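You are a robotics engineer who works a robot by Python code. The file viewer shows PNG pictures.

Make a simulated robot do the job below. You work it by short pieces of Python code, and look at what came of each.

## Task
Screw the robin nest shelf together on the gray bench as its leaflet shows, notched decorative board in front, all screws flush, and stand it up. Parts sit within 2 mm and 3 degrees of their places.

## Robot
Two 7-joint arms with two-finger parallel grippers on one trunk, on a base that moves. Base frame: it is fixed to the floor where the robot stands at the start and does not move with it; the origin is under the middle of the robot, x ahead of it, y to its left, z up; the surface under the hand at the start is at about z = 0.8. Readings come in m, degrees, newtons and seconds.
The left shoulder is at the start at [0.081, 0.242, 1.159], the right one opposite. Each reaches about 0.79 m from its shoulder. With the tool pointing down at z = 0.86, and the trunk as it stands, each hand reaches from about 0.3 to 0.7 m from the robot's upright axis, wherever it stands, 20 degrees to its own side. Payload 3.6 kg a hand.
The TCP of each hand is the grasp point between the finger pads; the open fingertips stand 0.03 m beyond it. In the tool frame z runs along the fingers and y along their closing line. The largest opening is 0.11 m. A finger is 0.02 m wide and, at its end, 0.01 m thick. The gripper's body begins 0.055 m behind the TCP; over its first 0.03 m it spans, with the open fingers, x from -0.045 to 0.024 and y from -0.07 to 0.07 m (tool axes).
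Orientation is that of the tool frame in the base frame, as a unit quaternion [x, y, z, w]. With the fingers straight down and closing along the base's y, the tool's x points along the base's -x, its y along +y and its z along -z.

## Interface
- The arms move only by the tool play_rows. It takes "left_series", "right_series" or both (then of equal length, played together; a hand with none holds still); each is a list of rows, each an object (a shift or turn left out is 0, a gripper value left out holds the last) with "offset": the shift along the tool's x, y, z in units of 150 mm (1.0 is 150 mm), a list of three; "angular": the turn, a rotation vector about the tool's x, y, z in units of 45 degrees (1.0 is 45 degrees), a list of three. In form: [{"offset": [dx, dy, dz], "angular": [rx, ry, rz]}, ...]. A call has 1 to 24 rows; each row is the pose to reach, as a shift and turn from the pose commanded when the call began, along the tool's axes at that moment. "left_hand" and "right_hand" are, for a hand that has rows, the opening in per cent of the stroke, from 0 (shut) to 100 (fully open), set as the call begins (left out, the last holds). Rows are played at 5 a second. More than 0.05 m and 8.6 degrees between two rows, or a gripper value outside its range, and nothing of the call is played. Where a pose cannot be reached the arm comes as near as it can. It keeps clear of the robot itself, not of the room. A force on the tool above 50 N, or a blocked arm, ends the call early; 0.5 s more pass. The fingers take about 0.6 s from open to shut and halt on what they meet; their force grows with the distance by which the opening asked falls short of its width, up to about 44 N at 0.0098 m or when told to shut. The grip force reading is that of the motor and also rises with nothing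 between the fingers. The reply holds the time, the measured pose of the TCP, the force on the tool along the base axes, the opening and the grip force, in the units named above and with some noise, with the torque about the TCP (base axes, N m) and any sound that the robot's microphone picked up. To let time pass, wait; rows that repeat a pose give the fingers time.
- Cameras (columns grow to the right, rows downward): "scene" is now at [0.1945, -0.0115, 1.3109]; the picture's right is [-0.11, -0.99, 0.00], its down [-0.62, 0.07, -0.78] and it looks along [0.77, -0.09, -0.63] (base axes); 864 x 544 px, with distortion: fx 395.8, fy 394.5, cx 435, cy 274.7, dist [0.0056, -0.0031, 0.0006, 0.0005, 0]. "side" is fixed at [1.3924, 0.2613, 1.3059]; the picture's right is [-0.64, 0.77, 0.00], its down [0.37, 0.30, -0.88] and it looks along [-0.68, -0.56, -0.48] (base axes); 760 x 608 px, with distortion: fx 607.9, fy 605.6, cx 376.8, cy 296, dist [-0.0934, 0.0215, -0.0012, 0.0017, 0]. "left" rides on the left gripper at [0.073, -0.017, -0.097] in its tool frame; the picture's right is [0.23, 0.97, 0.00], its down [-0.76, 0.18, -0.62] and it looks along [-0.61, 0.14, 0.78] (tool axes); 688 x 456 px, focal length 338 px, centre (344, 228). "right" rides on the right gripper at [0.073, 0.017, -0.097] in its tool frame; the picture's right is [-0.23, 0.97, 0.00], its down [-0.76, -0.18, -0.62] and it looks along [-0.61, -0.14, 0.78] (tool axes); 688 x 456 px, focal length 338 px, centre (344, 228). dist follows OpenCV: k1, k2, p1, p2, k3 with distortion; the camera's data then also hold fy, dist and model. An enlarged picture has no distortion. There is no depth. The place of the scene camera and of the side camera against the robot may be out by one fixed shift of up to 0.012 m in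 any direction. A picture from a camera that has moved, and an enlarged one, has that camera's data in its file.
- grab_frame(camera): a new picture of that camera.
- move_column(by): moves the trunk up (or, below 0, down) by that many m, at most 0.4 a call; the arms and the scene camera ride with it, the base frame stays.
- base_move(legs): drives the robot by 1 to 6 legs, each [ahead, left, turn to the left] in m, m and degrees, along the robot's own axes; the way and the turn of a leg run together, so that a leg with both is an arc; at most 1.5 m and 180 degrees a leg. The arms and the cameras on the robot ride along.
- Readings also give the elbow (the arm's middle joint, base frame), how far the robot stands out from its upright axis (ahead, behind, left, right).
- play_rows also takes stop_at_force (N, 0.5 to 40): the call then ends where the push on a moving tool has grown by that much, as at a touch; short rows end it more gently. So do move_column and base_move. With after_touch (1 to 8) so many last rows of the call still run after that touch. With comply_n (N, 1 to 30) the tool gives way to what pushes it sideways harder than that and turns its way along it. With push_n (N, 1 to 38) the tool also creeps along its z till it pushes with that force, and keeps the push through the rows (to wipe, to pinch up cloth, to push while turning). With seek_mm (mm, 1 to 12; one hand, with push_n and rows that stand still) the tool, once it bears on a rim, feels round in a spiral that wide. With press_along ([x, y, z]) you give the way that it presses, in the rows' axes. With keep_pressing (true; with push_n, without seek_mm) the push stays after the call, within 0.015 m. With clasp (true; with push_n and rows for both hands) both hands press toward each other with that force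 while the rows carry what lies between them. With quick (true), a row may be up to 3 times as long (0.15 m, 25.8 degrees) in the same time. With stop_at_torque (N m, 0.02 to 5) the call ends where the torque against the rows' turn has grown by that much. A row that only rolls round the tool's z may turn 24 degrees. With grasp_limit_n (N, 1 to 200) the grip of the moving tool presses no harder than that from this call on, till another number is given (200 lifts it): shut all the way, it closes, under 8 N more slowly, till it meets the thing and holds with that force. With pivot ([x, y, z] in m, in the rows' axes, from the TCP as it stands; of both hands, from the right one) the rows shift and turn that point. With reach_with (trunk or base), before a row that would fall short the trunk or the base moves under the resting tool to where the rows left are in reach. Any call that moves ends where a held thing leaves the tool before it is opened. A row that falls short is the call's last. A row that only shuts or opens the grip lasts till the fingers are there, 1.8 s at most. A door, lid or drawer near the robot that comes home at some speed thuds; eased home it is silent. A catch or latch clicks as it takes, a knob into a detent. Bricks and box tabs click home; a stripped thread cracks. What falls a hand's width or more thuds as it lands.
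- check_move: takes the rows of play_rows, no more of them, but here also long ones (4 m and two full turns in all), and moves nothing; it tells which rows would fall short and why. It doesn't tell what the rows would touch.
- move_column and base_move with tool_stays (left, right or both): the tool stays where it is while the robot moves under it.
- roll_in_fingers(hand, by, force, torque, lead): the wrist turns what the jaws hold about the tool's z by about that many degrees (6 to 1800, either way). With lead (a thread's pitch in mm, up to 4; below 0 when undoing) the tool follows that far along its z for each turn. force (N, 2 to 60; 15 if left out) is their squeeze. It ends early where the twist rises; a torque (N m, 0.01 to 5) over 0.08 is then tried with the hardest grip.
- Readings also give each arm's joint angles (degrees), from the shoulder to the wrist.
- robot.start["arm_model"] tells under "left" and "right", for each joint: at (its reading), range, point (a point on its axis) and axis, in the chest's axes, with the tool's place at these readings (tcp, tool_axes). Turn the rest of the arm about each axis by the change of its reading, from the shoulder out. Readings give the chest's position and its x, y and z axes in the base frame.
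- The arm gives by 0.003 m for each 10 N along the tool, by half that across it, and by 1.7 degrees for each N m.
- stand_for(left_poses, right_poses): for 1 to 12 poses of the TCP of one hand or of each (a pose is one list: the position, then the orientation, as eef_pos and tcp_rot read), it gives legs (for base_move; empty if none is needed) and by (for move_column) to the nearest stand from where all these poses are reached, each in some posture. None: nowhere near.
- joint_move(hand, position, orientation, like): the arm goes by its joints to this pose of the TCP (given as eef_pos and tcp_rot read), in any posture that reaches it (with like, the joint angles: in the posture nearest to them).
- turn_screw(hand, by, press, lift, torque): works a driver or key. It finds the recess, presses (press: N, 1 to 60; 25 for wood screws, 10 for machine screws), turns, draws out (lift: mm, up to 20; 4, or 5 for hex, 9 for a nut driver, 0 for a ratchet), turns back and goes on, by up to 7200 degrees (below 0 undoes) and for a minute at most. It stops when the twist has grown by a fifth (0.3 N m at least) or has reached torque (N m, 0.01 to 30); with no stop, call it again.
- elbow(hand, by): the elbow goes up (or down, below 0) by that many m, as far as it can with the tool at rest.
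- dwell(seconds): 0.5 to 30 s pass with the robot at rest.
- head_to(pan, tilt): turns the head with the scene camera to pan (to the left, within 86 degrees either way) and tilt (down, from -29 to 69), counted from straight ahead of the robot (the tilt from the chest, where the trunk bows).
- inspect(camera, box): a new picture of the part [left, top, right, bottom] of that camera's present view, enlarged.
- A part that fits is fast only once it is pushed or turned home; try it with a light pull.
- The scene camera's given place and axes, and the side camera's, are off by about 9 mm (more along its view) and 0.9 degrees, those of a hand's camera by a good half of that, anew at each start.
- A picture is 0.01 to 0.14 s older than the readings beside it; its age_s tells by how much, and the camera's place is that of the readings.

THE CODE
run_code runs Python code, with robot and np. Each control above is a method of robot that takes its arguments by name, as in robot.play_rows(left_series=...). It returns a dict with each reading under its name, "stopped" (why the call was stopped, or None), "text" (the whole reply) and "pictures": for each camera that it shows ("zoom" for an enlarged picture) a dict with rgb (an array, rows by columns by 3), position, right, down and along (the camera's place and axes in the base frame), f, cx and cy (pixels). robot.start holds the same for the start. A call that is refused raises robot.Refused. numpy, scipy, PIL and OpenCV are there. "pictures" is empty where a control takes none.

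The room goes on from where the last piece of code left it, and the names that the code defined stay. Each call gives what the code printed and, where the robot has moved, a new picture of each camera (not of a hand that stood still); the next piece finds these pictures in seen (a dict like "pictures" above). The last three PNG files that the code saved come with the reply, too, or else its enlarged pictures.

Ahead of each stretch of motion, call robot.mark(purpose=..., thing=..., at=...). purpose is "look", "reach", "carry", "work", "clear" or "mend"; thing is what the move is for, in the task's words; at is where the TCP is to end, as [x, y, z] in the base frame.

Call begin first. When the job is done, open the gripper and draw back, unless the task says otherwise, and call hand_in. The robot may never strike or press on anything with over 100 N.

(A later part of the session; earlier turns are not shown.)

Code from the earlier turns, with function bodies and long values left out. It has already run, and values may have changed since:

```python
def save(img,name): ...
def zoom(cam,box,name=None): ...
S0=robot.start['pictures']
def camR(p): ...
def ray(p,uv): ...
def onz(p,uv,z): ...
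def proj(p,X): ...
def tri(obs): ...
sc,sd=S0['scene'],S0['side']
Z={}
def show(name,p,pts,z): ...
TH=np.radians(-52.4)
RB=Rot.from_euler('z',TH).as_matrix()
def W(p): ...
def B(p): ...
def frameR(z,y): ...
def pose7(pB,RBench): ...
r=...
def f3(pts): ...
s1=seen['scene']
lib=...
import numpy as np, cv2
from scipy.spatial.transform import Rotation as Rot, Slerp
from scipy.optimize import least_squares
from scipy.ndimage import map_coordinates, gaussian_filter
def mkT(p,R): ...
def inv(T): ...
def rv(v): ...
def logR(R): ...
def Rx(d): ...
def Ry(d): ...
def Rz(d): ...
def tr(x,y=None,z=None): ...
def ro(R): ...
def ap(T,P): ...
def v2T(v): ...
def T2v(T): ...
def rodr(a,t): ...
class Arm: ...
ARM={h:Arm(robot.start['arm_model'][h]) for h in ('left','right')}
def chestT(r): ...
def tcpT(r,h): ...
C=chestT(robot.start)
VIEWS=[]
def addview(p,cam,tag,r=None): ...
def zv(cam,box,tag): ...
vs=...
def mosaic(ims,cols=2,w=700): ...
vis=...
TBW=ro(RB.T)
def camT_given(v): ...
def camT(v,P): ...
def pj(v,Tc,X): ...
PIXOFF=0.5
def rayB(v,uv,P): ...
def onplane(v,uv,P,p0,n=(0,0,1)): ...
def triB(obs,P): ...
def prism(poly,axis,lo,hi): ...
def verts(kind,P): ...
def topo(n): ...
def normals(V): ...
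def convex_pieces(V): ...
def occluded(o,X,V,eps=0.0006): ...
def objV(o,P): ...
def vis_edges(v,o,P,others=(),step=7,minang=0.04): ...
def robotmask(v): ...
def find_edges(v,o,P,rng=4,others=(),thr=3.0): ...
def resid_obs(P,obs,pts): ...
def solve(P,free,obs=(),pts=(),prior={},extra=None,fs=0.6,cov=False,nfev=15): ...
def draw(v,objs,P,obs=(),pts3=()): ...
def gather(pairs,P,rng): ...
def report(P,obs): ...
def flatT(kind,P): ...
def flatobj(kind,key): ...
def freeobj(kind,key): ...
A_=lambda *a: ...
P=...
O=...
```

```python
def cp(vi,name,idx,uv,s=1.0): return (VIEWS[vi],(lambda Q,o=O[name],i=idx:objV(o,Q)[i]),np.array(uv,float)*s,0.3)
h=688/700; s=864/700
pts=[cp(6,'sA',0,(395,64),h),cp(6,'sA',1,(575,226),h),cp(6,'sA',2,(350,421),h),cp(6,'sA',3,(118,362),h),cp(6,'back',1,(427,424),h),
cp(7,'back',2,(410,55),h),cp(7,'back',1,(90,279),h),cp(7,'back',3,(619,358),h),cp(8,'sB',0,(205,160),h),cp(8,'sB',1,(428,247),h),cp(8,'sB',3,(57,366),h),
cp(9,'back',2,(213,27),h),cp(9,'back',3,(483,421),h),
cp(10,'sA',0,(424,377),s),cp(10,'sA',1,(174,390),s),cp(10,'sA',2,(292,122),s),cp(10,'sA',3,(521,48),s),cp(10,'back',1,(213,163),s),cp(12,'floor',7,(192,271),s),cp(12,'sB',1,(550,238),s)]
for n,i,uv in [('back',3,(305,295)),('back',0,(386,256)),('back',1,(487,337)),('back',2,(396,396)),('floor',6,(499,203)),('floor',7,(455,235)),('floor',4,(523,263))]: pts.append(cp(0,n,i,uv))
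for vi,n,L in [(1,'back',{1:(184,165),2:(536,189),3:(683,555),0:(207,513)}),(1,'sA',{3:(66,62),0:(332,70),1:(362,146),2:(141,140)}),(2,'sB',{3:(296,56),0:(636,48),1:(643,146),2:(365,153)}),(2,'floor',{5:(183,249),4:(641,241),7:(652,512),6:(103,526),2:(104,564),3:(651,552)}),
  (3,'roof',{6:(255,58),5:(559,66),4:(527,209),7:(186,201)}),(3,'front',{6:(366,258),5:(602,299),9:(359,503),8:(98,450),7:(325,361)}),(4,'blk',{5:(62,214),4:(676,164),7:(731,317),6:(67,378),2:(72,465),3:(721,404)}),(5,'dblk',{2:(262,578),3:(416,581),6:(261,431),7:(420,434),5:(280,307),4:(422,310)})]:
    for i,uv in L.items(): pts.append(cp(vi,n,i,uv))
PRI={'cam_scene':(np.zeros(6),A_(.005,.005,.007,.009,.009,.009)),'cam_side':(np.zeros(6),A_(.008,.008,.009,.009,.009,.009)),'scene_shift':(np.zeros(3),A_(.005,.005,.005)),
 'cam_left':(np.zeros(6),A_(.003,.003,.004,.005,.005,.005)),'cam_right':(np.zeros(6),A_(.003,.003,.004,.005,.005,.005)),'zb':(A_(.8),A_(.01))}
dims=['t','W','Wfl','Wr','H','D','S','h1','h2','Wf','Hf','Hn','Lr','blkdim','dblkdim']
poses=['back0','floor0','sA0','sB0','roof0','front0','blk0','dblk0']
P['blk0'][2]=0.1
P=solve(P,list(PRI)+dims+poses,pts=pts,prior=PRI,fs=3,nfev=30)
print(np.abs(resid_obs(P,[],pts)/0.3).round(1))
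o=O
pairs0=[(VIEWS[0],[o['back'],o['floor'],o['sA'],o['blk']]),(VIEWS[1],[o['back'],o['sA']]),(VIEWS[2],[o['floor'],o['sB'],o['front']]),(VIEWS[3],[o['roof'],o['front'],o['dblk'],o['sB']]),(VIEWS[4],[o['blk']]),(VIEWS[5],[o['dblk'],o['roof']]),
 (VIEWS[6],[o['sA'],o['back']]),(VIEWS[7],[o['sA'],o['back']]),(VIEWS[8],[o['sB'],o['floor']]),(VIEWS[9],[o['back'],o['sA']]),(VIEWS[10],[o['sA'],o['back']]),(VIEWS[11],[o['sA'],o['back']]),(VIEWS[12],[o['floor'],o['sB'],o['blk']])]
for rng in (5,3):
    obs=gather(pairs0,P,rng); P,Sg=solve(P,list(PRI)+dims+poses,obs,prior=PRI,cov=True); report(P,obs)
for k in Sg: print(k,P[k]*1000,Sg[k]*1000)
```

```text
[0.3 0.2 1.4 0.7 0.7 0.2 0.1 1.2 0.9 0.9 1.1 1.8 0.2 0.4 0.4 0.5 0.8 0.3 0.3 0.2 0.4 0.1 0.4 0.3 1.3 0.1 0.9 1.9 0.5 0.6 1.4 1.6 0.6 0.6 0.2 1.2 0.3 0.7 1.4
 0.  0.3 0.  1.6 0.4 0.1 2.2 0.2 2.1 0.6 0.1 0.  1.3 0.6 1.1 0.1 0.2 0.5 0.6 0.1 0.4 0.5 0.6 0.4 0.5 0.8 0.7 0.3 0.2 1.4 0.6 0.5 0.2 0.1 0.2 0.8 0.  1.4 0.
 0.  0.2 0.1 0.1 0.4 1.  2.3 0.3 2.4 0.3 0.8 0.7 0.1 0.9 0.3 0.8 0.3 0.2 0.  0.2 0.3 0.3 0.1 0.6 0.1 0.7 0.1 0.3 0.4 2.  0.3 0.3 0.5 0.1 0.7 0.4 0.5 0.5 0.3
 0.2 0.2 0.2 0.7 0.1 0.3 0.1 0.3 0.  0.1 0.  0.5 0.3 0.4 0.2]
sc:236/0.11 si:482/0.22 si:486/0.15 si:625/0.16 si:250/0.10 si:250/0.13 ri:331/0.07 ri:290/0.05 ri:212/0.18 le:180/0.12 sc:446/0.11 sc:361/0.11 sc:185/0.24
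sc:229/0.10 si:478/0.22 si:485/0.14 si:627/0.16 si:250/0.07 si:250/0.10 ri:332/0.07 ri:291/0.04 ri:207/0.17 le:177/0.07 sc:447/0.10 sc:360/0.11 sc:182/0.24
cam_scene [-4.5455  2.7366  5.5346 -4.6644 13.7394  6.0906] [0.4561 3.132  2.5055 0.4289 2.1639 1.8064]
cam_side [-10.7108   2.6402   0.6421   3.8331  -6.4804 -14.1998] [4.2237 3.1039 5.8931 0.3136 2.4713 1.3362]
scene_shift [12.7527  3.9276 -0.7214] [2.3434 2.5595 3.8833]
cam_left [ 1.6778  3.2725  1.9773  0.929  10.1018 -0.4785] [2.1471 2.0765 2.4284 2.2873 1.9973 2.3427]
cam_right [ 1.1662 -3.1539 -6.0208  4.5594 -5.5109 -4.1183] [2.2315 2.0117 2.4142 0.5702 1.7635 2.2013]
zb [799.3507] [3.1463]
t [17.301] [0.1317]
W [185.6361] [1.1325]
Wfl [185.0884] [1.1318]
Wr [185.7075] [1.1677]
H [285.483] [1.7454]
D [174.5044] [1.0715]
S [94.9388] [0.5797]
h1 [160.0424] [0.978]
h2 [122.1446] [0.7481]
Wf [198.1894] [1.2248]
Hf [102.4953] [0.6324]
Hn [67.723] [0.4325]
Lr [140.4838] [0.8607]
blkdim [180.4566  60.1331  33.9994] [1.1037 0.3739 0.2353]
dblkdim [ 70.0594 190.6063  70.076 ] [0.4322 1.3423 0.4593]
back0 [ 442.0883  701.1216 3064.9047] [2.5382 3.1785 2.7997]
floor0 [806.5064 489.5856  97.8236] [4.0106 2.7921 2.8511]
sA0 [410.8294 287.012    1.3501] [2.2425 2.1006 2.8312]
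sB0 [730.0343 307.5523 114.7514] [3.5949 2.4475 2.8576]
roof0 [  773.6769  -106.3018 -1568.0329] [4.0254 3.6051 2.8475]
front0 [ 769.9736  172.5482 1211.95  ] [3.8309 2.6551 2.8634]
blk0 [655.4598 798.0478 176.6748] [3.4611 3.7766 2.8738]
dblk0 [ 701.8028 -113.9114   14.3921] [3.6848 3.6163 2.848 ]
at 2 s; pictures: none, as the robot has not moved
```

```python
PRI['blkdim']=(A_(.18,.06,.034),A_(.0002,.0002,.001)); PRI['dblkdim']=(A_(.07,.19,.07),A_(.0002,.001,.0003))
P=solve(P,list(PRI)+[d for d in dims if d not in PRI]+poses,obs,prior=PRI)
print({k:(P[k]*1000).round(2) for k in dims+['zb']})
def blob(v,uv,r=14,dark=True):
    x,y=int(uv[0]),int(uv[1]);a=v['rgb'][y-r:y+r+1,x-r:x+r+1].astype(float).mean(2);a=cv2.GaussianBlur(a,(0,0),0.7)
    ring=np.median(np.r_[a[0],a[-1],a[:,0],a[:,-1]]);d=(ring-a) if dark else (a-ring)
    m=(d>0.3*np.percentile(d,98)).astype(np.uint8);n,l=cv2.connectedComponents(m);k=np.bincount(l[r-3:r+4,r-3:r+4].ravel(),minlength=n)[1:].argmax()+1
    from scipy.ndimage import binary_fill_holes
    m=binary_fill_holes(l==k);yy,xx=np.nonzero(m);return np.array([xx.mean()+x-r,yy.mean()+y-r]),xx.max()-xx.min()+1
def local(v,name,uvs,p0,n,r=14):
    T=O[name]['T'](P)
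    for uv in uvs:
        c,wd=blob(v,uv,r);X=onplane(v,c,P,ap(T,p0),T[:3,:3]@np.array(n,float))[0];print(name,(ap(inv(T),X)*1000).round(2),'dia',round(wd*((X-camT(v,P)[:3,3])@camT(v,P)[:3,2])/v['f']*1000,1))
t=P['t'][0]
local(VIEWS[1],'back',[(215.5,348),(223,437),(300,507),(580,532),(628,471),(592,379)],[0,-t,0],[0,1,0],12)
local(VIEWS[2],'floor',[(216,542),(543,534)],[0,P['D'][0],0],[0,1,0],7)
local(VIEWS[3],'front',[(532,335),(396,447)],[0,t,0],[0,1,0],14)
local(VIEWS[3],'roof',[(459,200),(338,197)],[0,0,t],[0,0,1],11)
T=O['sA']['T'](P); print(ap(inv(T),onplane(VIEWS[10],[(452*s,306*s),(493*s,168*s)],P,T[:3,3],T[:3,1]))*1000)
heads=[(116,222),(223,213),(328,203),(433,194),(537,186),(640,177),(120,302),(232,293),(342,283),(452,273),(560,264),(666,254)]
Tb=O['blk']['T'](P)
for hz in (0.044,0.046,0.048): print(hz,(ap(inv(Tb),onplane(VIEWS[4],heads,P,P['zb'][0]+hz))*1000).round(1).tolist())
vv=zv('side',[310,445,400,515],'s0'); save(vv['rgb'],'a1.png')
vl=zv('side',[400,80,530,280],'s0'); vd=zv('scene',[470,165,560,225],'s0')
X,e=triB([(VIEWS[5],(352,45)),(vd,(411,187))],P);print('driver top',X,e)
print('hole',onplane(VIEWS[5],(344,396),P,P['zb'][0]+.07),O['dblk']['T'](P)[:3,3])
print('drv pts',onplane(VIEWS[5],[(303,55),(401,55),(300,295),(395,295),(320,127),(379,127),(318,273),(376,273),(300,311),(416,313),(346,352),(338,375),(353,375),(315,330),(378,330)],P,X+[0,.02,0],[0,1,0]))
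s1v=addview(s1,'scene','s0')
print('leaf TL',triB([(s1v,(304,203)),(vl,(301,160))],P),'BL',triB([(s1v,(325,435)),(vl,(512,574))],P), onplane(vl,[(214,570),(208,357)],P,.802))
print('bench',onplane(VIEWS[0],[(451,175),(262,300),(504,543)],P,P['zb'][0]),onplane(addview(sd,'side','s0'),[(106,563),(759,584),(536,196),(291,191)],P,P['zb'][0]))
print('ground',onplane(VIEWS[0],f3([(385,668),(510,696),(540,648),(345,696),(683,620)]),P,0))
```

```text
{'t': array([17.27]), 'W': array([185.24]), 'Wfl': array([184.69]), 'Wr': array([185.33]), 'H': array([284.88]), 'D': array([174.14]), 'S': array([94.74]), 'h1': array([159.7]), 'h2': array([121.88]), 'Wf': array([197.78]), 'Hf': array([102.27]), 'Hn': array([67.58]), 'Lr': array([140.19]), 'blkdim': array([180.06,  60.  ,  33.93]), 'dblkdim': array([ 69.92, 190.11,  69.94]), 'zb': array([799.9])}
back [-83.62 -17.27 115.17] dia 8.3
back [-83.69 -17.27  50.12] dia 8.2
back [-54.94 -17.27   8.85] dia 8.6
back [ 55.17 -17.27   8.82] dia 8.8
back [ 83.89 -17.27  50.04] dia 8.8
back [ 83.82 -17.27 115.08] dia 8.6
floor [ 54.85 174.14   8.96] dia 3.0
floor [-55.14 174.14   8.97] dia 3.1
front [-55.42  17.27   8.73] dia 8.6
front [54.51 17.27  8.6 ] dia 8.7
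roof [-83.71  27.64  17.27] dia 8.2
roof [-83.57  77.64  17.27] dia 8.2
[[-1.0673 -0.     32.1974]
 [-0.5594  0.     97.5453]]
0.044 [[74.6, -14.7, 44.0], [44.7, -14.6, 44.0], [15.0, -15.0, 44.0], [-15.0, -15.0, 44.0], [-44.9, -14.7, 44.0], [-75.0, -14.8, 44.0], [74.9, 14.9, 44.0], [44.9, 15.3, 44.0], [15.1, 15.2, 44.0], [-15.1, 15.2, 44.0], [-45.0, 15.4, 44.0], [-74.8, 15.2, 44.0]]
0.046 [[74.6, -12.6, 46.0], [44.9, -12.6, 46.0], [15.3, -13.0, 46.0], [-14.6, -13.0, 46.0], [-44.4, -12.6, 46.0], [-74.4, -12.7, 46.0], [74.9, 16.8, 46.0], [45.0, 17.2, 46.0], [15.3, 17.1, 46.0], [-14.7, 17.1, 46.0], [-44.5, 17.3, 46.0], [-74.1, 17.1, 46.0]]
0.048 [[74.7, -10.5, 48.0], [45.0, -10.5, 48.0], [15.6, -10.9, 48.0], [-14.2, -10.9, 48.0], [-43.9, -10.6, 48.0], [-73.7, -10.7, 48.0], [74.9, 18.8, 48.0], [45.2, 19.1, 48.0], [15.6, 19.1, 48.0], [-14.3, 19.0, 48.0], [-43.9, 19.2, 48.0], [-73.4, 19.1, 48.0]]
driver top [ 0.6987 -0.0716  1.0259] [0.0001 0.0001]
hole [[ 0.6998 -0.068   0.8699]] [ 0.7009 -0.113   0.7999]
drv pts [[ 0.7189 -0.0516  1.0254]
 [ 0.6771 -0.0516  1.0262]
 [ 0.7194 -0.0516  0.921 ]
 [ 0.6773 -0.0516  0.922 ]
 [ 0.7113 -0.0516  0.995 ]
 [ 0.6858 -0.0516  0.9956]
 [ 0.7115 -0.0516  0.9311]
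 [ 0.6859 -0.0516  0.9317]
 [ 0.7193 -0.0516  0.9138]
 [ 0.6678 -0.0516  0.9141]
 [ 0.6986 -0.0516  0.8956]
 [ 0.702  -0.0516  0.8849]
 [ 0.6953 -0.0516  0.8851]
 [ 0.7126 -0.0516  0.9053]
 [ 0.6845 -0.0516  0.906 ]]
leaf TL (array([0.5944, 0.2043, 1.0636]), array([0.0005, 0.0005])) BL (array([0.4438, 0.2019, 0.8025]), array([0.0002, 0.0002])) [[ 0.635   0.2082  0.802 ]
 [ 0.64   -0.2118  0.802 ]]
bench [[0.9371 0.8896 0.7999]
 [0.2944 0.7666 0.7999]
 [0.3017 0.2091 0.7999]] [[ 0.9305  0.8957  0.7999]
 [ 0.2991  0.8882  0.7999]
 [ 0.31   -0.2487  0.7999]
 [ 0.9429 -0.2381  0.7999]]
ground [[-0.0097  1.0809  0.    ]
 [ 0.1111  0.9031  0.    ]
 [ 0.178   0.9383  0.    ]
 [-0.0683  1.0809  0.    ]
 [ 0.3669  0.8148  0.    ]]
at 2 s; pictures: a1.png
```

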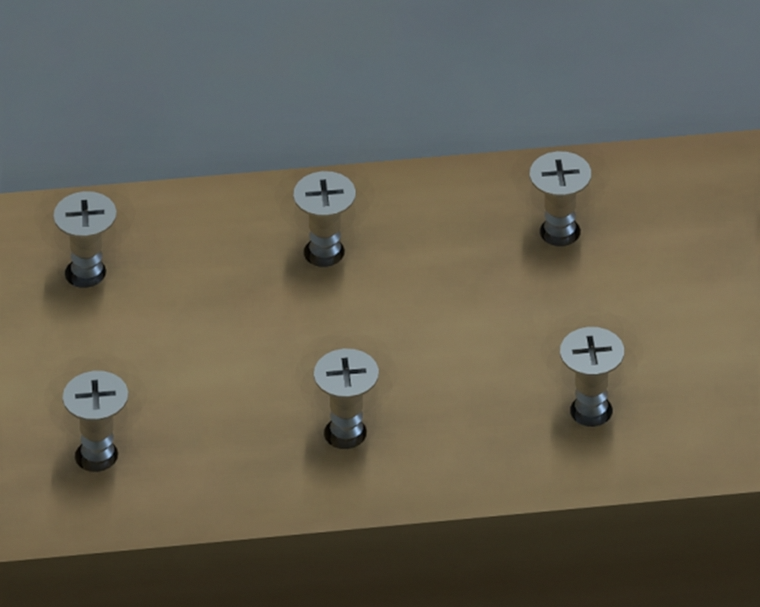

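```python
sv=VIEWS[-1]; Tc=camT(sv,P)
for z in (0,.1,.2,.3,.4,.5,.6,.7,.8,.9,1.0,1.1,1.2): print(z,pj(sv,Tc,[[0,0,z],[-.1,0,z],[-.15,0,z],[-.2,0,z],[-.29,0,z]]).round(0).tolist())
v1=zv('side',[490,40,610,185],'s0'); v2=zv('side',[440,272,500,322],'s0'); v3=zv('side',[258,276,318,326],'s0')
im=cv2.resize(sd['rgb'][0:560,420:760],None,fx=2,fy=2,interpolation=cv2.INTER_CUBIC)
save(mosaic([v2['rgb'],v3['rgb']],2,760),'a2.png'); save(im,'a3.png')
TR=TBW@tcpT(r if 'right_eef_pos' in r else robot.start,'right')
im=v1['rgb'].copy()
box=[[x,y,z] for x in (-.045,.024) for y in (-.07,.07) for z in (-.055,-.085)]+[[x,y,z] for x in (-.01,.01) for y in (-.055,.055) for z in (.03,)]
for p in pj(v1,camT(v1,P),ap(TR,box)): cv2.drawMarker(im,(int(p[0]),int(p[1])),(255,0,0),cv2.MARKER_CROSS,9,1)
save(im,'a1.png')
```

```text
0 [[621.0, 495.0], [655.0, 496.0], [673.0, 496.0], [690.0, 496.0], [720.0, 497.0]]
0.1 [[629.0, 470.0], [664.0, 470.0], [682.0, 471.0], [699.0, 471.0], [730.0, 471.0]]
0.2 [[637.0, 442.0], [673.0, 443.0], [691.0, 443.0], [709.0, 444.0], [741.0, 444.0]]
0.3 [[645.0, 413.0], [683.0, 414.0], [701.0, 415.0], [720.0, 415.0], [753.0, 416.0]]
0.4 [[654.0, 383.0], [693.0, 383.0], [712.0, 384.0], [731.0, 384.0], [765.0, 385.0]]
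0.5 [[664.0, 350.0], [703.0, 351.0], [723.0, 351.0], [743.0, 352.0], [777.0, 353.0]]
0.6 [[673.0, 315.0], [714.0, 316.0], [735.0, 316.0], [755.0, 317.0], [791.0, 318.0]]
0.7 [[684.0, 277.0], [726.0, 278.0], [747.0, 279.0], [767.0, 280.0], [804.0, 281.0]]
0.8 [[694.0, 237.0], [738.0, 239.0], [759.0, 239.0], [781.0, 240.0], [819.0, 242.0]]
0.9 [[706.0, 194.0], [750.0, 196.0], [773.0, 197.0], [795.0, 198.0], [834.0, 200.0]]
1.0 [[717.0, 149.0], [764.0, 151.0], [786.0, 152.0], [809.0, 153.0], [850.0, 155.0]]
1.1 [[729.0, 100.0], [777.0, 103.0], [801.0, 104.0], [824.0, 105.0], [866.0, 107.0]]
1.2 [[742.0, 48.0], [791.0, 51.0], [816.0, 52.0], [840.0, 54.0], [884.0, 56.0]]
at 2 s; pictures: a2.png, a3.png, a1.png
```

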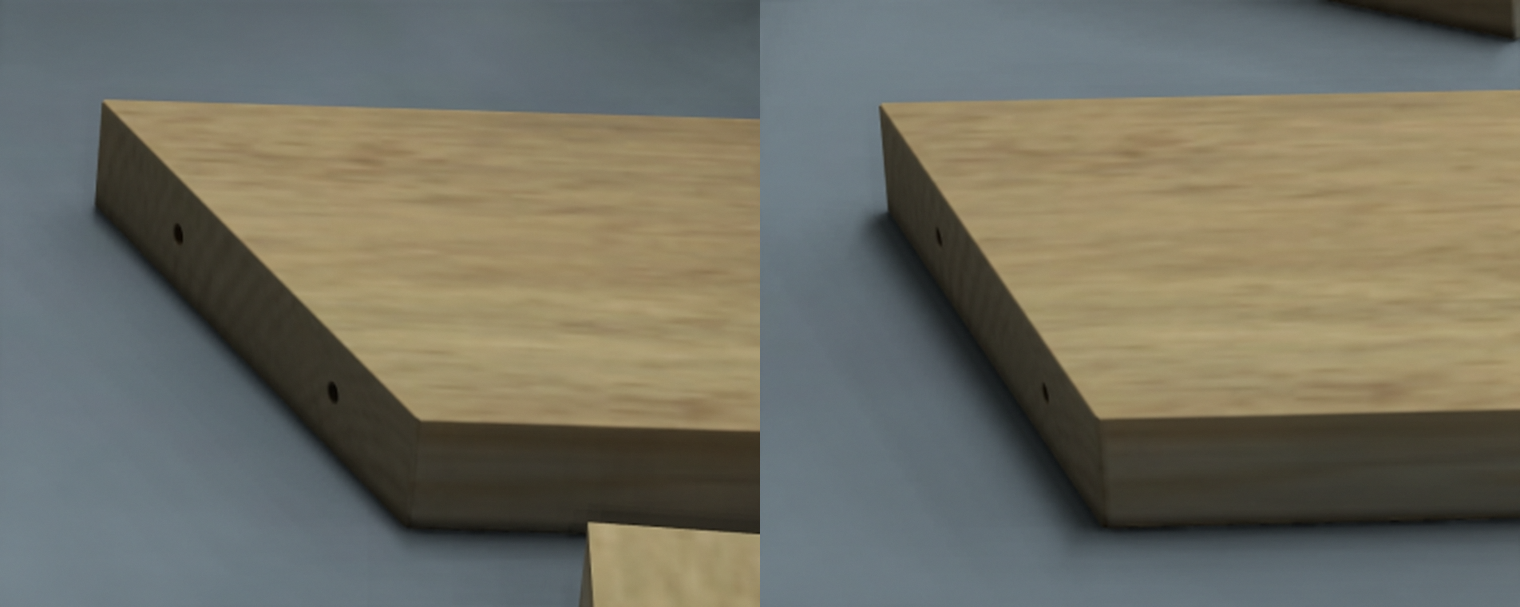

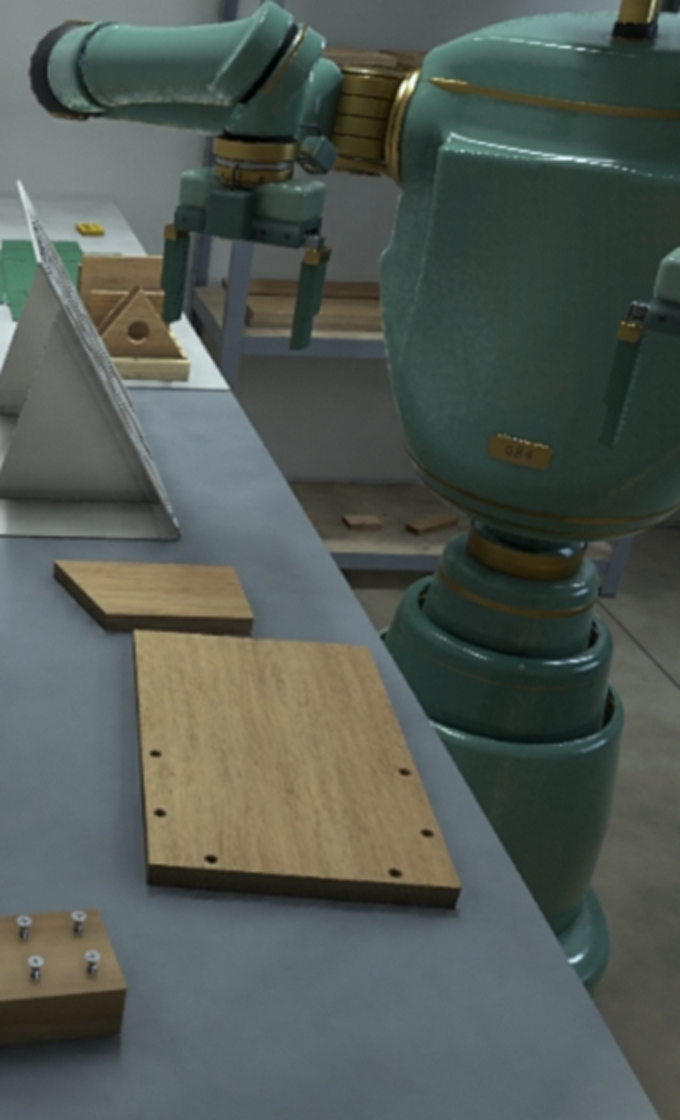

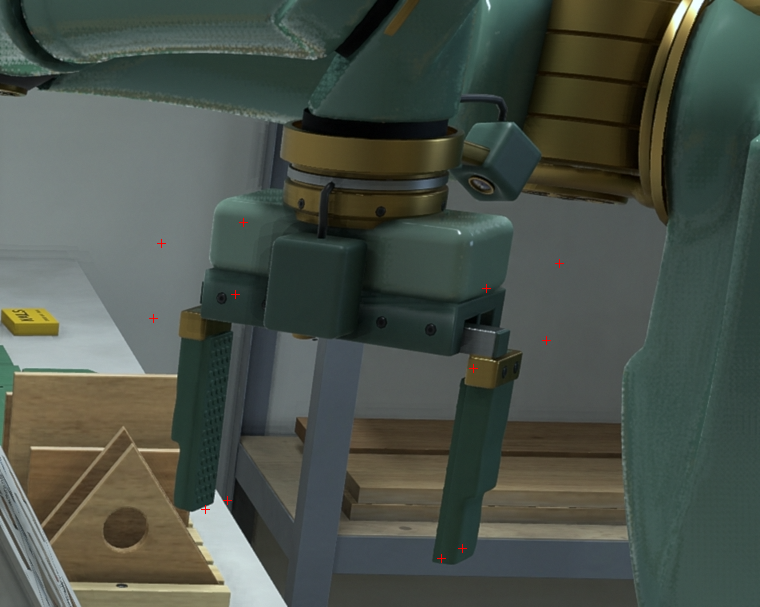

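```python
Vs=verts('side',P); e=Vs[2]-Vs[3]; Ls=np.linalg.norm(e); e/=Ls; n=np.cross(e,[1,0,0]); print('slope len',Ls,'angle',np.degrees(np.arcsin(-e[2])))
for v,nm,uvs in [(v2,'sA',[(178,234),(333,392)]),(v3,'sB',[(179,236),(286,393)])]:
    T=O[nm]['T'](P); X=ap(inv(T),onplane(v,uvs,P,ap(T,Vs[3]),T[:3,:3]@n)); print((X-Vs[3])@e*1000,X[:,0]*1000)
mot = r'''
from scipy.interpolate import PchipInterpolator
from scipy.spatial.transform import RotationSpline
LAST={'r':robot.start}; CMD={}; LOG=[]
def meas(h,r=None):
    r=r or LAST['r'];return TBW@tcpT(r,h)
def chest(r=None): return TBW@chestT(r or LAST['r'])
def basepose(r=None):
    x,y,a=(r or LAST['r'])['robot x, y, heading'];p=B([x,y,0]);return np.array([p[0],p[1],a-np.degrees(TH)])
def qnow(h): return np.array(LAST['r'][h+'_joint angles'])
def force(h,r=None): return B((r or LAST['r'])[h+'_wrist_force'])
def moment(h,r=None): return B((r or LAST['r'])[h+'_moment'])
def sync(*hs):
    for h in hs or ('left','right'): CMD[h]=meas(h)
def ori(z,x):
    z=np.array(z,float);z/=np.linalg.norm(z);x=np.array(x,float);x-=z*(x@z);x/=np.linalg.norm(x);return np.c_[x,np.cross(z,x),z]
def dirz(yaw,tilt):
    return np.array([np.sin(np.radians(tilt))*np.cos(np.radians(yaw)),np.sin(np.radians(tilt))*np.sin(np.radians(yaw)),-np.cos(np.radians(tilt))])
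def hd(yaw): return np.array([np.cos(np.radians(yaw)),np.sin(np.radians(yaw)),0])
def ang(Ra,Rb): return np.degrees(np.linalg.norm(logR(Ra.T@Rb)))
def dense(T0,wps,dp=0.04,da=7.5,smooth=True):
    Ts=[T0]+list(wps);c=[max(np.linalg.norm(b[:3,3]-a[:3,3])/dp,ang(a[:3,:3],b[:3,:3])/da,1e-3) for a,b in zip(Ts,Ts[1:])];u=np.r_[0,np.cumsum(c)]
    Pp=np.array([T[:3,3] for T in Ts]);pf=PchipInterpolator(u,Pp) if smooth and len(Ts)>2 else (lambda s:np.array([np.interp(s,u,Pp[:,k]) for k in range(3)]).T)
    sl=Slerp(u,Rot.from_matrix([T[:3,:3] for T in Ts]));s=np.linspace(0,u[-1],600);p=pf(s);R=sl(s)
    d=np.maximum(np.linalg.norm(np.diff(p,axis=0),axis=1)/dp,np.degrees((R[:-1].inv()*R[1:]).magnitude())/da);cum=np.r_[0,np.cumsum(d)]
    def at(f):
        ss=np.clip(np.interp(f*cum[-1],cum,s),0,u[-1]);return [mkT(a,b) for a,b in zip(pf(ss),sl(ss).as_matrix())]
    return at,cum[-1]
def plan(goals,dp=0.04,da=7.5,smooth=True,nmin=1,start=None):
    start=start or CMD;D={h:dense(start[h],w if isinstance(w,list) else [w],dp,da,smooth) for h,w in goals.items()}
    n=max(int(np.ceil(max(d[1] for d in D.values())-1e-6)),nmin);f=np.arange(1,n+1)/n
    if n>=4: f=np.r_[0.45/n,f[:-1]-0.0,1-0.4/n,1] if False else f
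    return {h:d[0](f) for h,d in D.items()}
def rows(T0,Ts):
    out=[]
    for T in Ts:
        d=inv(T0)@T;out.append({'offset':[float(x) for x in d[:3,3]/0.15],'angular':[float(x) for x in np.degrees(logR(d[:3,:3]))/45]})
    return out
def status(r=None,hs=('left','right')):
    r=r or LAST['r']
    for h in hs:
        T=meas(h,r);e=inv(CMD[h])@T if h in CMD else np.eye(4)
        print(' %s p=%s z=%s x=%s F=%s M=%s gap=%.4f gf=%.1f q=%s err=%s mm %.2f deg'%(h[0].upper(),T[:3,3].round(4),T[:3,2].round(3),T[:3,0].round(3),force(h,r).round(1),moment(h,r).round(2),r[h+'_finger_gap'],r[h+'_finger_force'],np.round(r[h+'_joint angles']).astype(int).tolist(),((T[:3,3]-CMD[h][:3,3])*1000).round(1),np.degrees(np.linalg.norm(logR(e[:3,:3])))))
KNOWN=set(robot.start)
def took(r):
    LAST['r']=r;LOG.append({k:v for k,v in r.items() if k!='pictures'})
    if r['stopped']: print('STOPPED:',r['stopped'])
    for l in r['text'].split('\n'):
        if l.split(':')[0] not in KNOWN: print('  >',l)
    return r
def play(paths,grip={},hold=0,**kw):
    paths={h:list(p)+[p[-1]]*hold for h,p in paths.items()};n=len(next(iter(paths.values())));k=int(np.ceil(n/24));cuts=np.linspace(0,n,k+1).round().astype(int)
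    for a,b in zip(cuts,cuts[1:]):
        args={h+'_series':rows(CMD[h],p[a:b]) for h,p in paths.items()}
        if a==0: args.update({h+'_hand':float(g) for h,g in grip.items()})
        r=took(robot.play_rows(**args,**kw))
        for h,p in paths.items(): CMD[h]=p[b-1]
        if r['stopped'] or 'push_n' in kw or 'comply_n' in kw:
            sync(*paths)
            if r['stopped']: break
    return r
def go(goals,grip={},dp=0.04,da=7.5,smooth=True,nmin=1,hold=0,**kw): return play(plan(goals,dp,da,smooth,nmin),grip,hold,**kw)
def check(goals,dp=0.04,da=7.5,smooth=True):
    paths=plan(goals,dp,da,smooth);n=len(next(iter(paths.values())));idx=np.unique(np.linspace(0,n-1,min(n,24)).round().astype(int))
    r=robot.check_move(**{h+'_series':rows(CMD[h],[p[i] for i in idx]) for h,p in paths.items()});print('check(%d rows):'%n,r['text']);return r
def mark(purpose,thing,T): robot.mark(purpose=purpose,thing=thing,at=[float(x) for x in W(T[:3,3] if np.ndim(T)==2 else T)])
def pct(gap): return float(np.clip(gap/0.11*100,0,100))
def ride(fn,**kw):
    m0={h:meas(h) for h in CMD};r=took(fn(**kw))
    for h in CMD: CMD[h]=meas(h)@inv(m0[h])@CMD[h]
    return r
def p7(T):
    Tw=inv(TBW)@T;return [float(x) for x in np.r_[Tw[:3,3],Rot.from_matrix(Tw[:3,:3]).as_quat()]]
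def chestAt(x,y,a,dz=0,pitch=9.87,fwd=0.0645): return tr(x,y,0)@ro(Rz(a))@tr(fwd,0.003,1.1615+dz)@ro(Ry(pitch))
def simarm(h,C,q,Ts,el=None,show=True):
    A=ARM[h];sg=1 if h=='left' else -1;Ci=inv(C);out=[];q=np.array(q,float);mid=A.rng.mean(1);half=(A.rng[:,1]-A.rng[:,0])/2
    want=np.array(el if el is not None else [0.0,sg*1.0,-0.1]);want=Ci[:3,:3]@Rz(np.degrees(np.arctan2(C[1,0],C[0,0])))@want
    def null(q,Pp,Ax):
        Je=np.zeros((3,7));Je[:,:3]=np.cross(Ax[:3],Pp[3]-Pp[:3]).T;u=(q-mid)/half
        return 0.5*Je.T@want-0.6*u**9
    for T in Ts:
        q,e=A.ik(Ci@T,q,it=14,null=null);out.append((q.copy(),e,ap(C,A.fk(q)[1])))
    if show:
        Q=np.array([o[0] for o in out]);print(h[0].upper(),'err %.3f'%max(o[1] for o in out),'end',q.round().astype(int).tolist(),'min',Q.min(0).round().astype(int).tolist(),'max',Q.max(0).round().astype(int).tolist(),'elbow',out[-1][2][3].round(2),'wrist',out[-1][2][5].round(2))
    return q,out
def simseq(h,C,q,T0,named,el=None):
    for nm,w in named:
        Ts=plan({h:w},start={h:T0})[h];print('%-10s'%nm,end=' ');q,o=simarm(h,C,q,Ts,el);T0=Ts[-1]
    return q,T0
sync()
'''
open('mot.py','w').write(mot); exec(mot)
status(); print(basepose())
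```

```text
slope len 0.10200443350407805 angle 21.759768034704003
[27.9997 78.1972] [-0.1885 -0.3556]
[27.8469 78.0444] [-0.4443 -0.401 ]
 L p=[0.1605 0.512  1.0464] z=[ 0.001  0.002 -1.   ] x=[-0.61  -0.792 -0.002] F=[ 0.2 -0.8  0.1] M=[ 0.01  0.02 -0.02] gap=0.1102 gf=0.1 q=[107, 40, -85, 100, 139, -122, 102] err=[0. 0. 0.] mm 0.00 deg
 R p=[0.4191 0.2254 1.0428] z=[-0.002  0.001 -1.   ] x=[-0.61  -0.792  0.   ] F=[-0.  -0.4  0.4] M=[ 0.01  0.02 -0.01] gap=0.1098 gf=0.2 q=[111, 48, -89, 117, -118, 116, -149] err=[0. 0. 0.] mm 0.00 deg
[-0.0002 -0.0032 52.6   ]
at 2 s; pictures: none, as the robot has not moved
```

```python
t=P['t'][0]; S_=P['S'][0]; ZB=P['zb'][0]
def gripR_side(tilt=25,u=0.045):
    a=np.radians(tilt);z=np.array([np.cos(a),0,np.sin(a)]);tip=np.array([t/2-0.002-0.01*np.sin(a),S_/2,u]);return mkT(tip-0.03*z,ori(z,[0,0,1]))
GL=mkT([0,0.008,0.105],ori([0,1,0],[0,0,-1]))
def sideStand(X,Yb): return mkT([X,Yb,ZB+S_],ori([0,-1,0],[-1,0,0]))
def handT(p,yaw,roll): return tr(p)@ro(Rz(yaw)@rv([np.radians(roll),0,0]))@flatT('side',P)
def up(T,d): return tr(0,0,d)@T
def back_(T,d): return T@tr(0,0,-d)
for stand in [(0.05,0.56,0),(0.06,0.55,10)]:
  C=chestAt(*stand); print(stand)
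  Cn=chest(); TR0=C@inv(Cn)@meas('right'); TL0=C@inv(Cn)@meas('left')
  HO=handT([0.50,0.60,1.0],150,-50); print('part axes',HO[:3,:3].T.round(2).tolist())
  GR=gripR_side()
  pA=O['sA']['T'](P)@GR; pB=O['sB']['T'](P)@GR
  midR=mkT([0.48,0.35,0.98],ori([0,0,-1],[0,1,0]))
  q,T=simseq('right',C,qnow('right'),TR0,[('preA',[midR,back_(pA,.06)]),('A',[pA]),('ho',[up(pA,.06),HO@GR]),('off',[back_(HO@GR,.06)]),('preB',[back_(pB,.06)]),('B',[pB]),('ho',[up(pB,.06),HO@GR])])
  midL=mkT([0.5,0.78,1.05],ori([0,0,-1],[0,1,0]))
  q,T=simseq('left',C,qnow('left'),TL0,[('preho',[midL,back_(HO@GL,.07)]),('ho',[HO@GL]),('far',[up(sideStand(.521,.905)@GL,.03),sideStand(.521,.905)@GL]),('up',[up(sideStand(.521,.905)@GL,.07),back_(HO@GL,.07),HO@GL]),('near',[up(sideStand(.353,.905)@GL,.03),sideStand(.353,.905)@GL])])
```

```text
(0.05, 0.56, 0)
part axes [[0.38, 0.66, -0.64], [-0.32, -0.56, -0.77], [-0.87, 0.5, 0.0]]
preA       R err 0.045 end [105, 60, -124, 141, -161, 88, 72] min [99, 48, -124, 117, -161, 87, -140] max [117, 64, -96, 141, -112, 110, 72] elbow [0.31 0.06 1.16] wrist [0.37 0.32 1.05]
A          R err 0.041 end [98, 55, -126, 137, -161, 80, 76] min [98, 55, -126, 137, -161, 80, 74] max [102, 58, -125, 141, -161, 84, 76] elbow [0.33 0.08 1.14] wrist [0.36 0.34 1.01]
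ho         R err 0.083 end [83, 42, -83, 124, -102, 46, -99] min [62, 42, -121, 124, -161, 43, -99] max [104, 78, -68, 141, -102, 86, 70] elbow [0.37 0.13 1.09] wrist [0.45 0.41 1.1 ]
off        R err 0.000 end [86, 51, -79, 127, -91, 50, -108] min [84, 47, -82, 126, -96, 48, -108] max [86, 51, -79, 127, -91, 50, -103] elbow [0.34 0.1  1.11] wrist [0.45 0.36 1.13]
preB       R err 0.000 end [95, 30, -101, 69, -123, 65, 22] min [80, 30, -101, 69, -138, 41, -101] max [96, 56, -80, 127, -93, 65, 22] elbow [0.42 0.19 1.13] wrist [0.65 0.35 1.06]
B          R err 0.000 end [88, 22, -99, 52, -119, 59, 16] min [88, 22, -100, 52, -122, 59, 16] max [92, 26, -99, 62, -119, 62, 19] elbow [0.43 0.23 1.09] wrist [0.68 0.35 1.01]
ho         R err 0.000 end [84, 42, -85, 124, -101, 45, -98] min [84, 24, -100, 57, -120, 40, -98] max [95, 50, -83, 124, -95, 64, 16] elbow [0.38 0.13 1.09] wrist [0.45 0.41 1.1 ]
preho      L err 0.000 end [85, 50, -65, 119, 150, -98, -111] min [85, 41, -95, 101, 135, -118, -111] max [116, 62, -65, 124, 150, -93, 92] elbow [0.35 1.03 1.12] wrist [0.49 0.79 1.2 ]
ho         L err 0.000 end [79, 46, -68, 124, 136, -89, -111] min [79, 46, -68, 122, 136, -94, -111] max [82, 48, -66, 124, 143, -89, -111] elbow [0.36 1.01 1.08] wrist [0.46 0.75 1.14]
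far        L err 0.000 end [86, 51, -88, 109, 111, -102, 0] min [80, 49, -89, 109, 111, -104, -107] max [92, 60, -69, 123, 136, -88, 0] elbow [0.35 1.03 1.11] wrist [0.52 0.8  1.08]
up         L err 0.000 end [79, 46, -68, 124, 136, -89, -110] min [79, 46, -88, 111, 118, -110, -110] max [97, 60, -64, 124, 150, -89, 3] elbow [0.36 1.01 1.08] wrist [0.46 0.75 1.14]
near       L err 0.061 end [79, 66, -90, 141, 103, -105, 23] min [79, 51, -90, 127, 103, -106, -105] max [88, 77, -70, 141, 135, -81, 23] elbow [0.28 1.08 1.1 ] wrist [0.37 0.81 1.07]
(0.06, 0.55, 10)
part axes [[0.38, 0.66, -0.64], [-0.32, -0.56, -0.77], [-0.87, 0.5, 0.0]]
preA       R err 0.120 end [98, 79, -121, 141, -161, 96, 71] min [89, 50, -121, 118, -161, 91, -140] max [118, 83, -94, 141, -112, 110, 71] elbow [0.32 0.05 1.14] wrist [0.4  0.3  1.03]
A          R err 0.094 end [99, 68, -132, 141, -161, 86, 81] min [99, 68, -132, 141, -161, 86, 77] max [101, 72, -130, 141, -161, 91, 81] elbow [0.37 0.08 1.14] wrist [0.38 0.33 1.  ]
ho         R err 0.183 end [83, 56, -85, 135, -111, 42, -85] min [77, 56, -126, 135, -161, 34, -85] max [102, 104, -85, 141, -111, 92, 73] elbow [0.41 0.13 1.1 ] wrist [0.45 0.41 1.1 ]
off        R err 0.000 end [85, 67, -80, 138, -95, 45, -98] min [84, 61, -83, 137, -103, 43, -98] max [85, 67, -80, 138, -95, 45, -91] elbow [0.38 0.08 1.13] wrist [0.45 0.36 1.13]
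preB       R err 0.000 end [96, 48, -102, 86, -130, 67, 32] min [69, 48, -102, 86, -146, 38, -91] max [96, 72, -72, 138, -98, 67, 32] elbow [0.44 0.16 1.14] wrist [0.65 0.35 1.06]
B          R err 0.000 end [89, 42, -102, 73, -127, 59, 30] min [89, 42, -102, 73, -129, 59, 30] max [93, 45, -102, 80, -127, 63, 31] elbow [0.46 0.19 1.11] wrist [0.68 0.35 1.01]
ho         R err 0.000 end [82, 56, -85, 135, -111, 42, -85] min [82, 44, -102, 77, -127, 35, -85] max [97, 67, -83, 135, -102, 65, 28] elbow [0.41 0.13 1.1 ] wrist [0.45 0.41 1.1 ]
preho      L err 0.000 end [87, 37, -66, 111, 151, -104, -112] min [87, 37, -92, 100, 134, -118, -112] max [113, 44, -66, 114, 151, -96, 93] elbow [0.33 1.01 1.11] wrist [0.49 0.79 1.2 ]
ho         L err 0.000 end [81, 33, -70, 116, 139, -95, -112] min [81, 33, -70, 114, 139, -99, -112] max [84, 35, -68, 116, 145, -95, -112] elbow [0.33 1.   1.08] wrist [0.46 0.75 1.14]
far        L err 0.000 end [88, 37, -89, 100, 112, -104, -4] min [82, 36, -89, 100, 112, -105, -108] max [94, 46, -71, 115, 138, -92, -4] elbow [0.33 1.01 1.1 ] wrist [0.52 0.8  1.08]
up         L err 0.000 end [81, 33, -70, 116, 139, -95, -112] min [81, 33, -88, 102, 118, -110, -112] max [97, 46, -66, 116, 151, -95, -1] elbow [0.33 1.   1.08] wrist [0.46 0.75 1.14]
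near       L err 0.013 end [84, 54, -93, 139, 105, -105, 19] min [82, 38, -93, 120, 105, -105, -107] max [94, 62, -71, 141, 137, -84, 19] elbow [0.26 1.07 1.1 ] wrist [0.35 0.8  1.08]
at 2 s; pictures: none, as the robot has not moved
```

```python
vL=dict(S0['left']);vL['cam']='left'; print('legs on ground',onplane(vL,[(615,118),(612,223),(630,335)],P,0))
for stand in [(0.0,0.55,8)]:
  C=chestAt(*stand); print(stand)
  Cn=chest(); TR0=C@inv(Cn)@meas('right'); TL0=C@inv(Cn)@meas('left')
  HO=handT([0.50,0.60,1.0],150,-50)
  pA=O['sA']['T'](P)@gripR_side(25); pB=O['sB']['T'](P)@gripR_side(38)
  midR=mkT([0.48,0.35,0.98],ori([0,0,-1],[0,1,0]))
  q,T=simseq('right',C,qnow('right'),TR0,[('preA',[midR,back_(pA,.06)]),('A',[pA]),('ho',[up(pA,.06),HO@gripR_side(25)]),('off',[back_(HO@GR,.06)]),('preB',[back_(pB,.06)]),('B',[pB]),('ho',[up(pB,.06),HO@gripR_side(38)])])
  q,T=simseq('left',C,qnow('left'),TL0,[('preho',[midL,back_(HO@GL,.07)]),('ho',[HO@GL]),('near',[up(sideStand(.353,.905)@GL,.03),sideStand(.353,.905)@GL]),('up',[up(sideStand(.353,.905)@GL,.07),back_(HO@GL,.07),HO@GL]),('far',[up(sideStand(.521,.905)@GL,.03),sideStand(.521,.905)@GL])])
def arcleg(frm,to):
    d=Rz(-frm[2])[:2,:2]@(np.array(to[:2])-np.array(frm[:2]));a=to[2]-frm[2];th=np.radians(a)
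    k=1 if abs(th)<1e-6 else (th/2)/np.sin(th/2);v=Rz(-a/2)[:2,:2]@d*k;return [float(v[0]),float(v[1]),float(a)]
print(arcleg(basepose(),(0,0.55,8)))
```

```text
legs on ground [[-0.5586  1.228   0.    ]
 [-0.5702  1.7369  0.    ]
 [-0.7049  2.7064  0.    ]]
(0.0, 0.55, 8)
preA       R err 0.021 end [99, 70, -115, 141, -161, 89, 66] min [96, 49, -115, 116, -161, 86, -141] max [118, 72, -95, 141, -112, 110, 66] elbow [0.29 0.06 1.14] wrist [0.35 0.33 1.06]
A          R err 0.028 end [94, 65, -119, 134, -161, 79, 71] min [94, 65, -119, 134, -161, 79, 69] max [97, 67, -118, 139, -161, 84, 71] elbow [0.31 0.08 1.13] wrist [0.36 0.33 1.01]
ho         R err 0.052 end [81, 50, -81, 121, -97, 46, -104] min [65, 50, -116, 121, -161, 39, -104] max [100, 84, -71, 141, -97, 85, 66] elbow [0.36 0.14 1.09] wrist [0.45 0.41 1.1 ]
off        R err 0.000 end [84, 59, -77, 123, -87, 51, -113] min [83, 54, -79, 122, -92, 48, -113] max [84, 59, -77, 123, -87, 51, -108] elbow [0.33 0.1  1.11] wrist [0.45 0.36 1.13]
preB       R err 0.000 end [93, 43, -104, 80, -138, 52, 43] min [65, 43, -104, 80, -152, 31, -107] max [93, 65, -68, 123, -88, 52, 43] elbow [0.38 0.17 1.12] wrist [0.6  0.34 1.03]
B          R err 0.000 end [88, 34, -104, 61, -130, 43, 38] min [88, 34, -105, 61, -135, 43, 38] max [91, 39, -104, 71, -130, 47, 42] elbow [0.4  0.21 1.09] wrist [0.63 0.34 0.98]
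ho         R err 0.000 end [76, 46, -74, 110, -78, 57, -131] min [74, 36, -104, 65, -130, 28, -131] max [94, 55, -72, 110, -68, 57, 36] elbow [0.36 0.15 1.07] wrist [0.49 0.41 1.08]
preho      L err 0.000 end [86, 32, -64, 97, 153, -112, -114] min [86, 32, -91, 92, 134, -118, -114] max [111, 39, -64, 99, 153, -104, 92] elbow [0.3  0.99 1.11] wrist [0.49 0.79 1.2 ]
ho         L err 0.000 end [79, 30, -66, 103, 142, -103, -115] min [79, 30, -66, 101, 142, -107, -115] max [83, 31, -65, 103, 147, -103, -114] elbow [0.3  0.97 1.07] wrist [0.46 0.75 1.14]
near       L err 0.000 end [86, 52, -91, 128, 108, -104, 12] min [80, 35, -92, 107, 108, -105, -110] max [94, 59, -67, 132, 140, -88, 12] elbow [0.22 1.06 1.11] wrist [0.35 0.8  1.08]
up         L err 0.000 end [79, 30, -66, 103, 142, -103, -115] min [79, 30, -90, 98, 116, -111, -115] max [99, 57, -64, 132, 153, -95, 14] elbow [0.3  0.97 1.07] wrist [0.46 0.75 1.14]
far        L err 0.000 end [88, 33, -87, 86, 113, -104, -12] min [81, 33, -87, 86, 113, -106, -111] max [93, 41, -67, 102, 141, -97, -12] elbow [0.3  0.98 1.1 ] wrist [0.52 0.8  1.08]
[0.2863981452088644, 0.4897858865610863, -44.6]
at 2 s; pictures: none, as the robot has not moved
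```

```python
leg=arcleg(basepose(),(0,0.55,8))
mark('reach','side board',chestAt(0,0.55,8)@inv(chest())@meas('right'))
r=ride(robot.base_move,legs=[leg]); print(basepose()); status()
r=took(robot.head_to(pan=0,tilt=48)); print(r['chest position'],r['chest axes'],r['trunk travel left (down, up)'],r['head pan, tilt'])
```

```text
[0.0005 0.5558 8.2   ]
 L p=[0.4706 0.8127 1.0451] z=[-0.001 -0.003 -1.   ] x=[-0.989 -0.145  0.001] F=[0.2 0.5 0.2] M=[-0.01 -0.01  0.04] gap=0.1102 gf=0.0 q=[107, 40, -85, 100, 139, -122, 102] err=[-0. -0.  0.] mm 0.00 deg
 R p=[0.4574 0.4269 1.0425] z=[-0.003  0.001 -1.   ] x=[-0.989 -0.147  0.003] F=[0.2 0.4 0.6] M=[0.   0.04 0.  ] gap=0.1098 gf=0.0 q=[111, 48, -89, 117, -118, 116, -149] err=[-0. -0.  0.] mm 0.00 deg
[0.4843, 0.2965, 1.1622] [[0.7085, -0.6846, -0.1714], [0.6949, 0.7191, 0.0], [0.1232, -0.1191, 0.9852]] [-0.275, 0.488] [-0.1, 48.0]
at 8 s; pictures: scene, right, left, side
```

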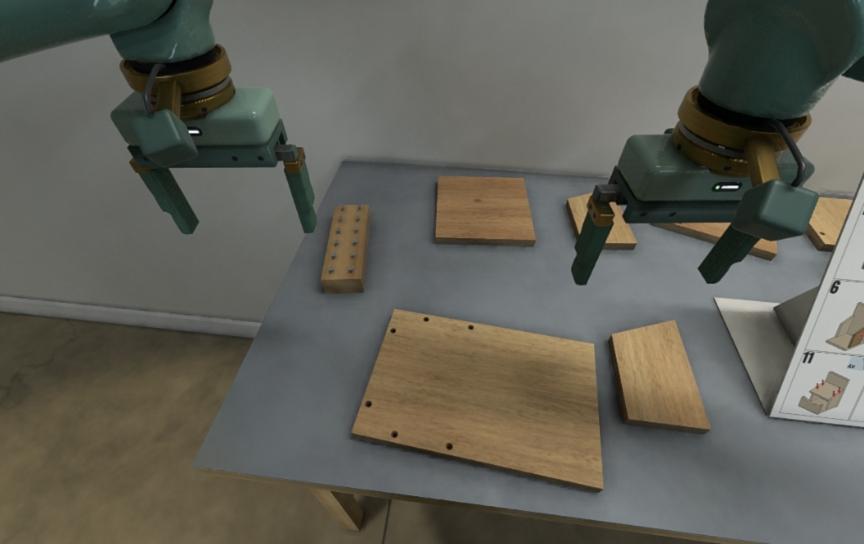

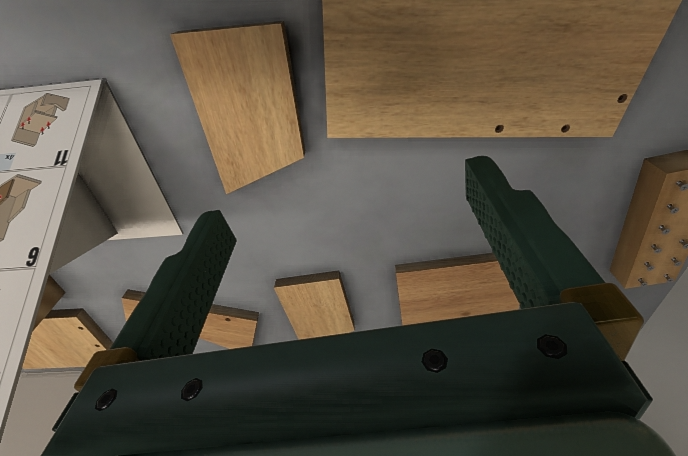

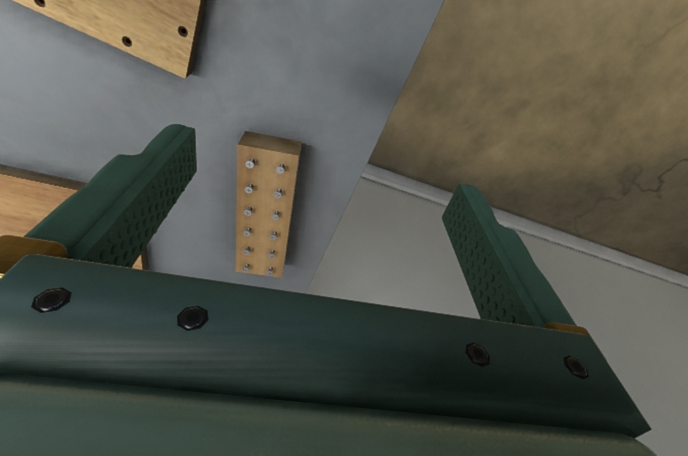

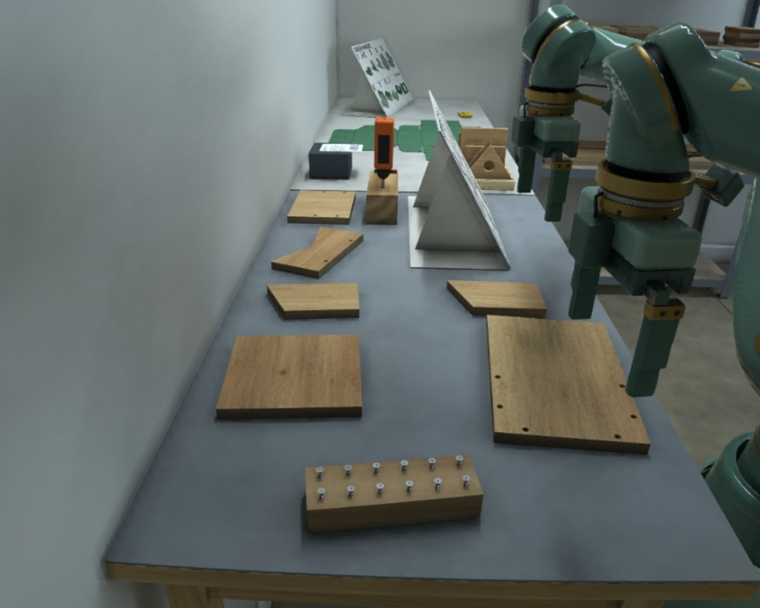

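```python
STAND={'id':'s0'}
for v in VIEWS: v['stand']='s0'; v['basexy']=[0,0]
def full(cam):
    p=robot.grab_frame(camera=cam)['pictures'][cam]; v=dict(p); v['cam']=cam; v['stand']=STAND['id']; v['basexy']=basepose()[:2]; return v
def zoomv(cam,box):
    p=zoom(cam,box); v=dict(p); v['cam']=cam; v['stand']=STAND['id']; v['basexy']=basepose()[:2]; return v
def zoomat(f,X,pad=12,minw=None):
    uv=pj(f,camT(f,P),X);h,w=f['rgb'].shape[:2];lo=np.maximum(uv.min(0)-pad,0);hi=np.minimum(uv.max(0)+pad,[w,h])
    c=(lo+hi)/2;sz=np.maximum(hi-lo,np.array([w,h])/6.0 if minw is None else [minw,minw*h/w]);lo=np.clip(c-sz/2,0,[w,h]-sz);hi=lo+sz
    return zoomv(f['cam'],[lo[0],lo[1],hi[0],hi[1]])
STAND['id']='s1'; P['off_s1']=np.zeros(6)
fs,fr,fl=full('scene'),full('right'),full('left')
o=O
pairs1=[(zoomat(fs,objV(o['back'],P)),[o['back'],o['sA']]),(zoomat(fs,objV(o['sA'],P)),[o['back'],o['sA']]),(zoomat(fs,objV(o['floor'],P)),[o['floor']]),(zoomat(fs,objV(o['blk'],P)),[o['blk']]),(zoomat(fs,objV(o['sB'],P)),[o['sB']]),
 (zoomat(fr,objV(o['sA'],P)),[o['sA'],o['back']]),(zoomv('right',[310,0,688,160]),[o['back']]),(zoomat(fr,objV(o['sB'],P)),[o['sB']]),(zoomat(fr,objV(o['floor'],P)),[o['floor']]),(zoomv('right',[590,140,688,300]),[o['blk']]),
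 (zoomv('left',[0,0,220,100]),[o['back']]),(zoomat(fl,objV(o['blk'],P)),[o['blk']])]
save(mosaic([draw(v,ob,P) for v,ob in pairs1],4,480),'a1.png')
```

```text
at 8 s; pictures: a1.png
```

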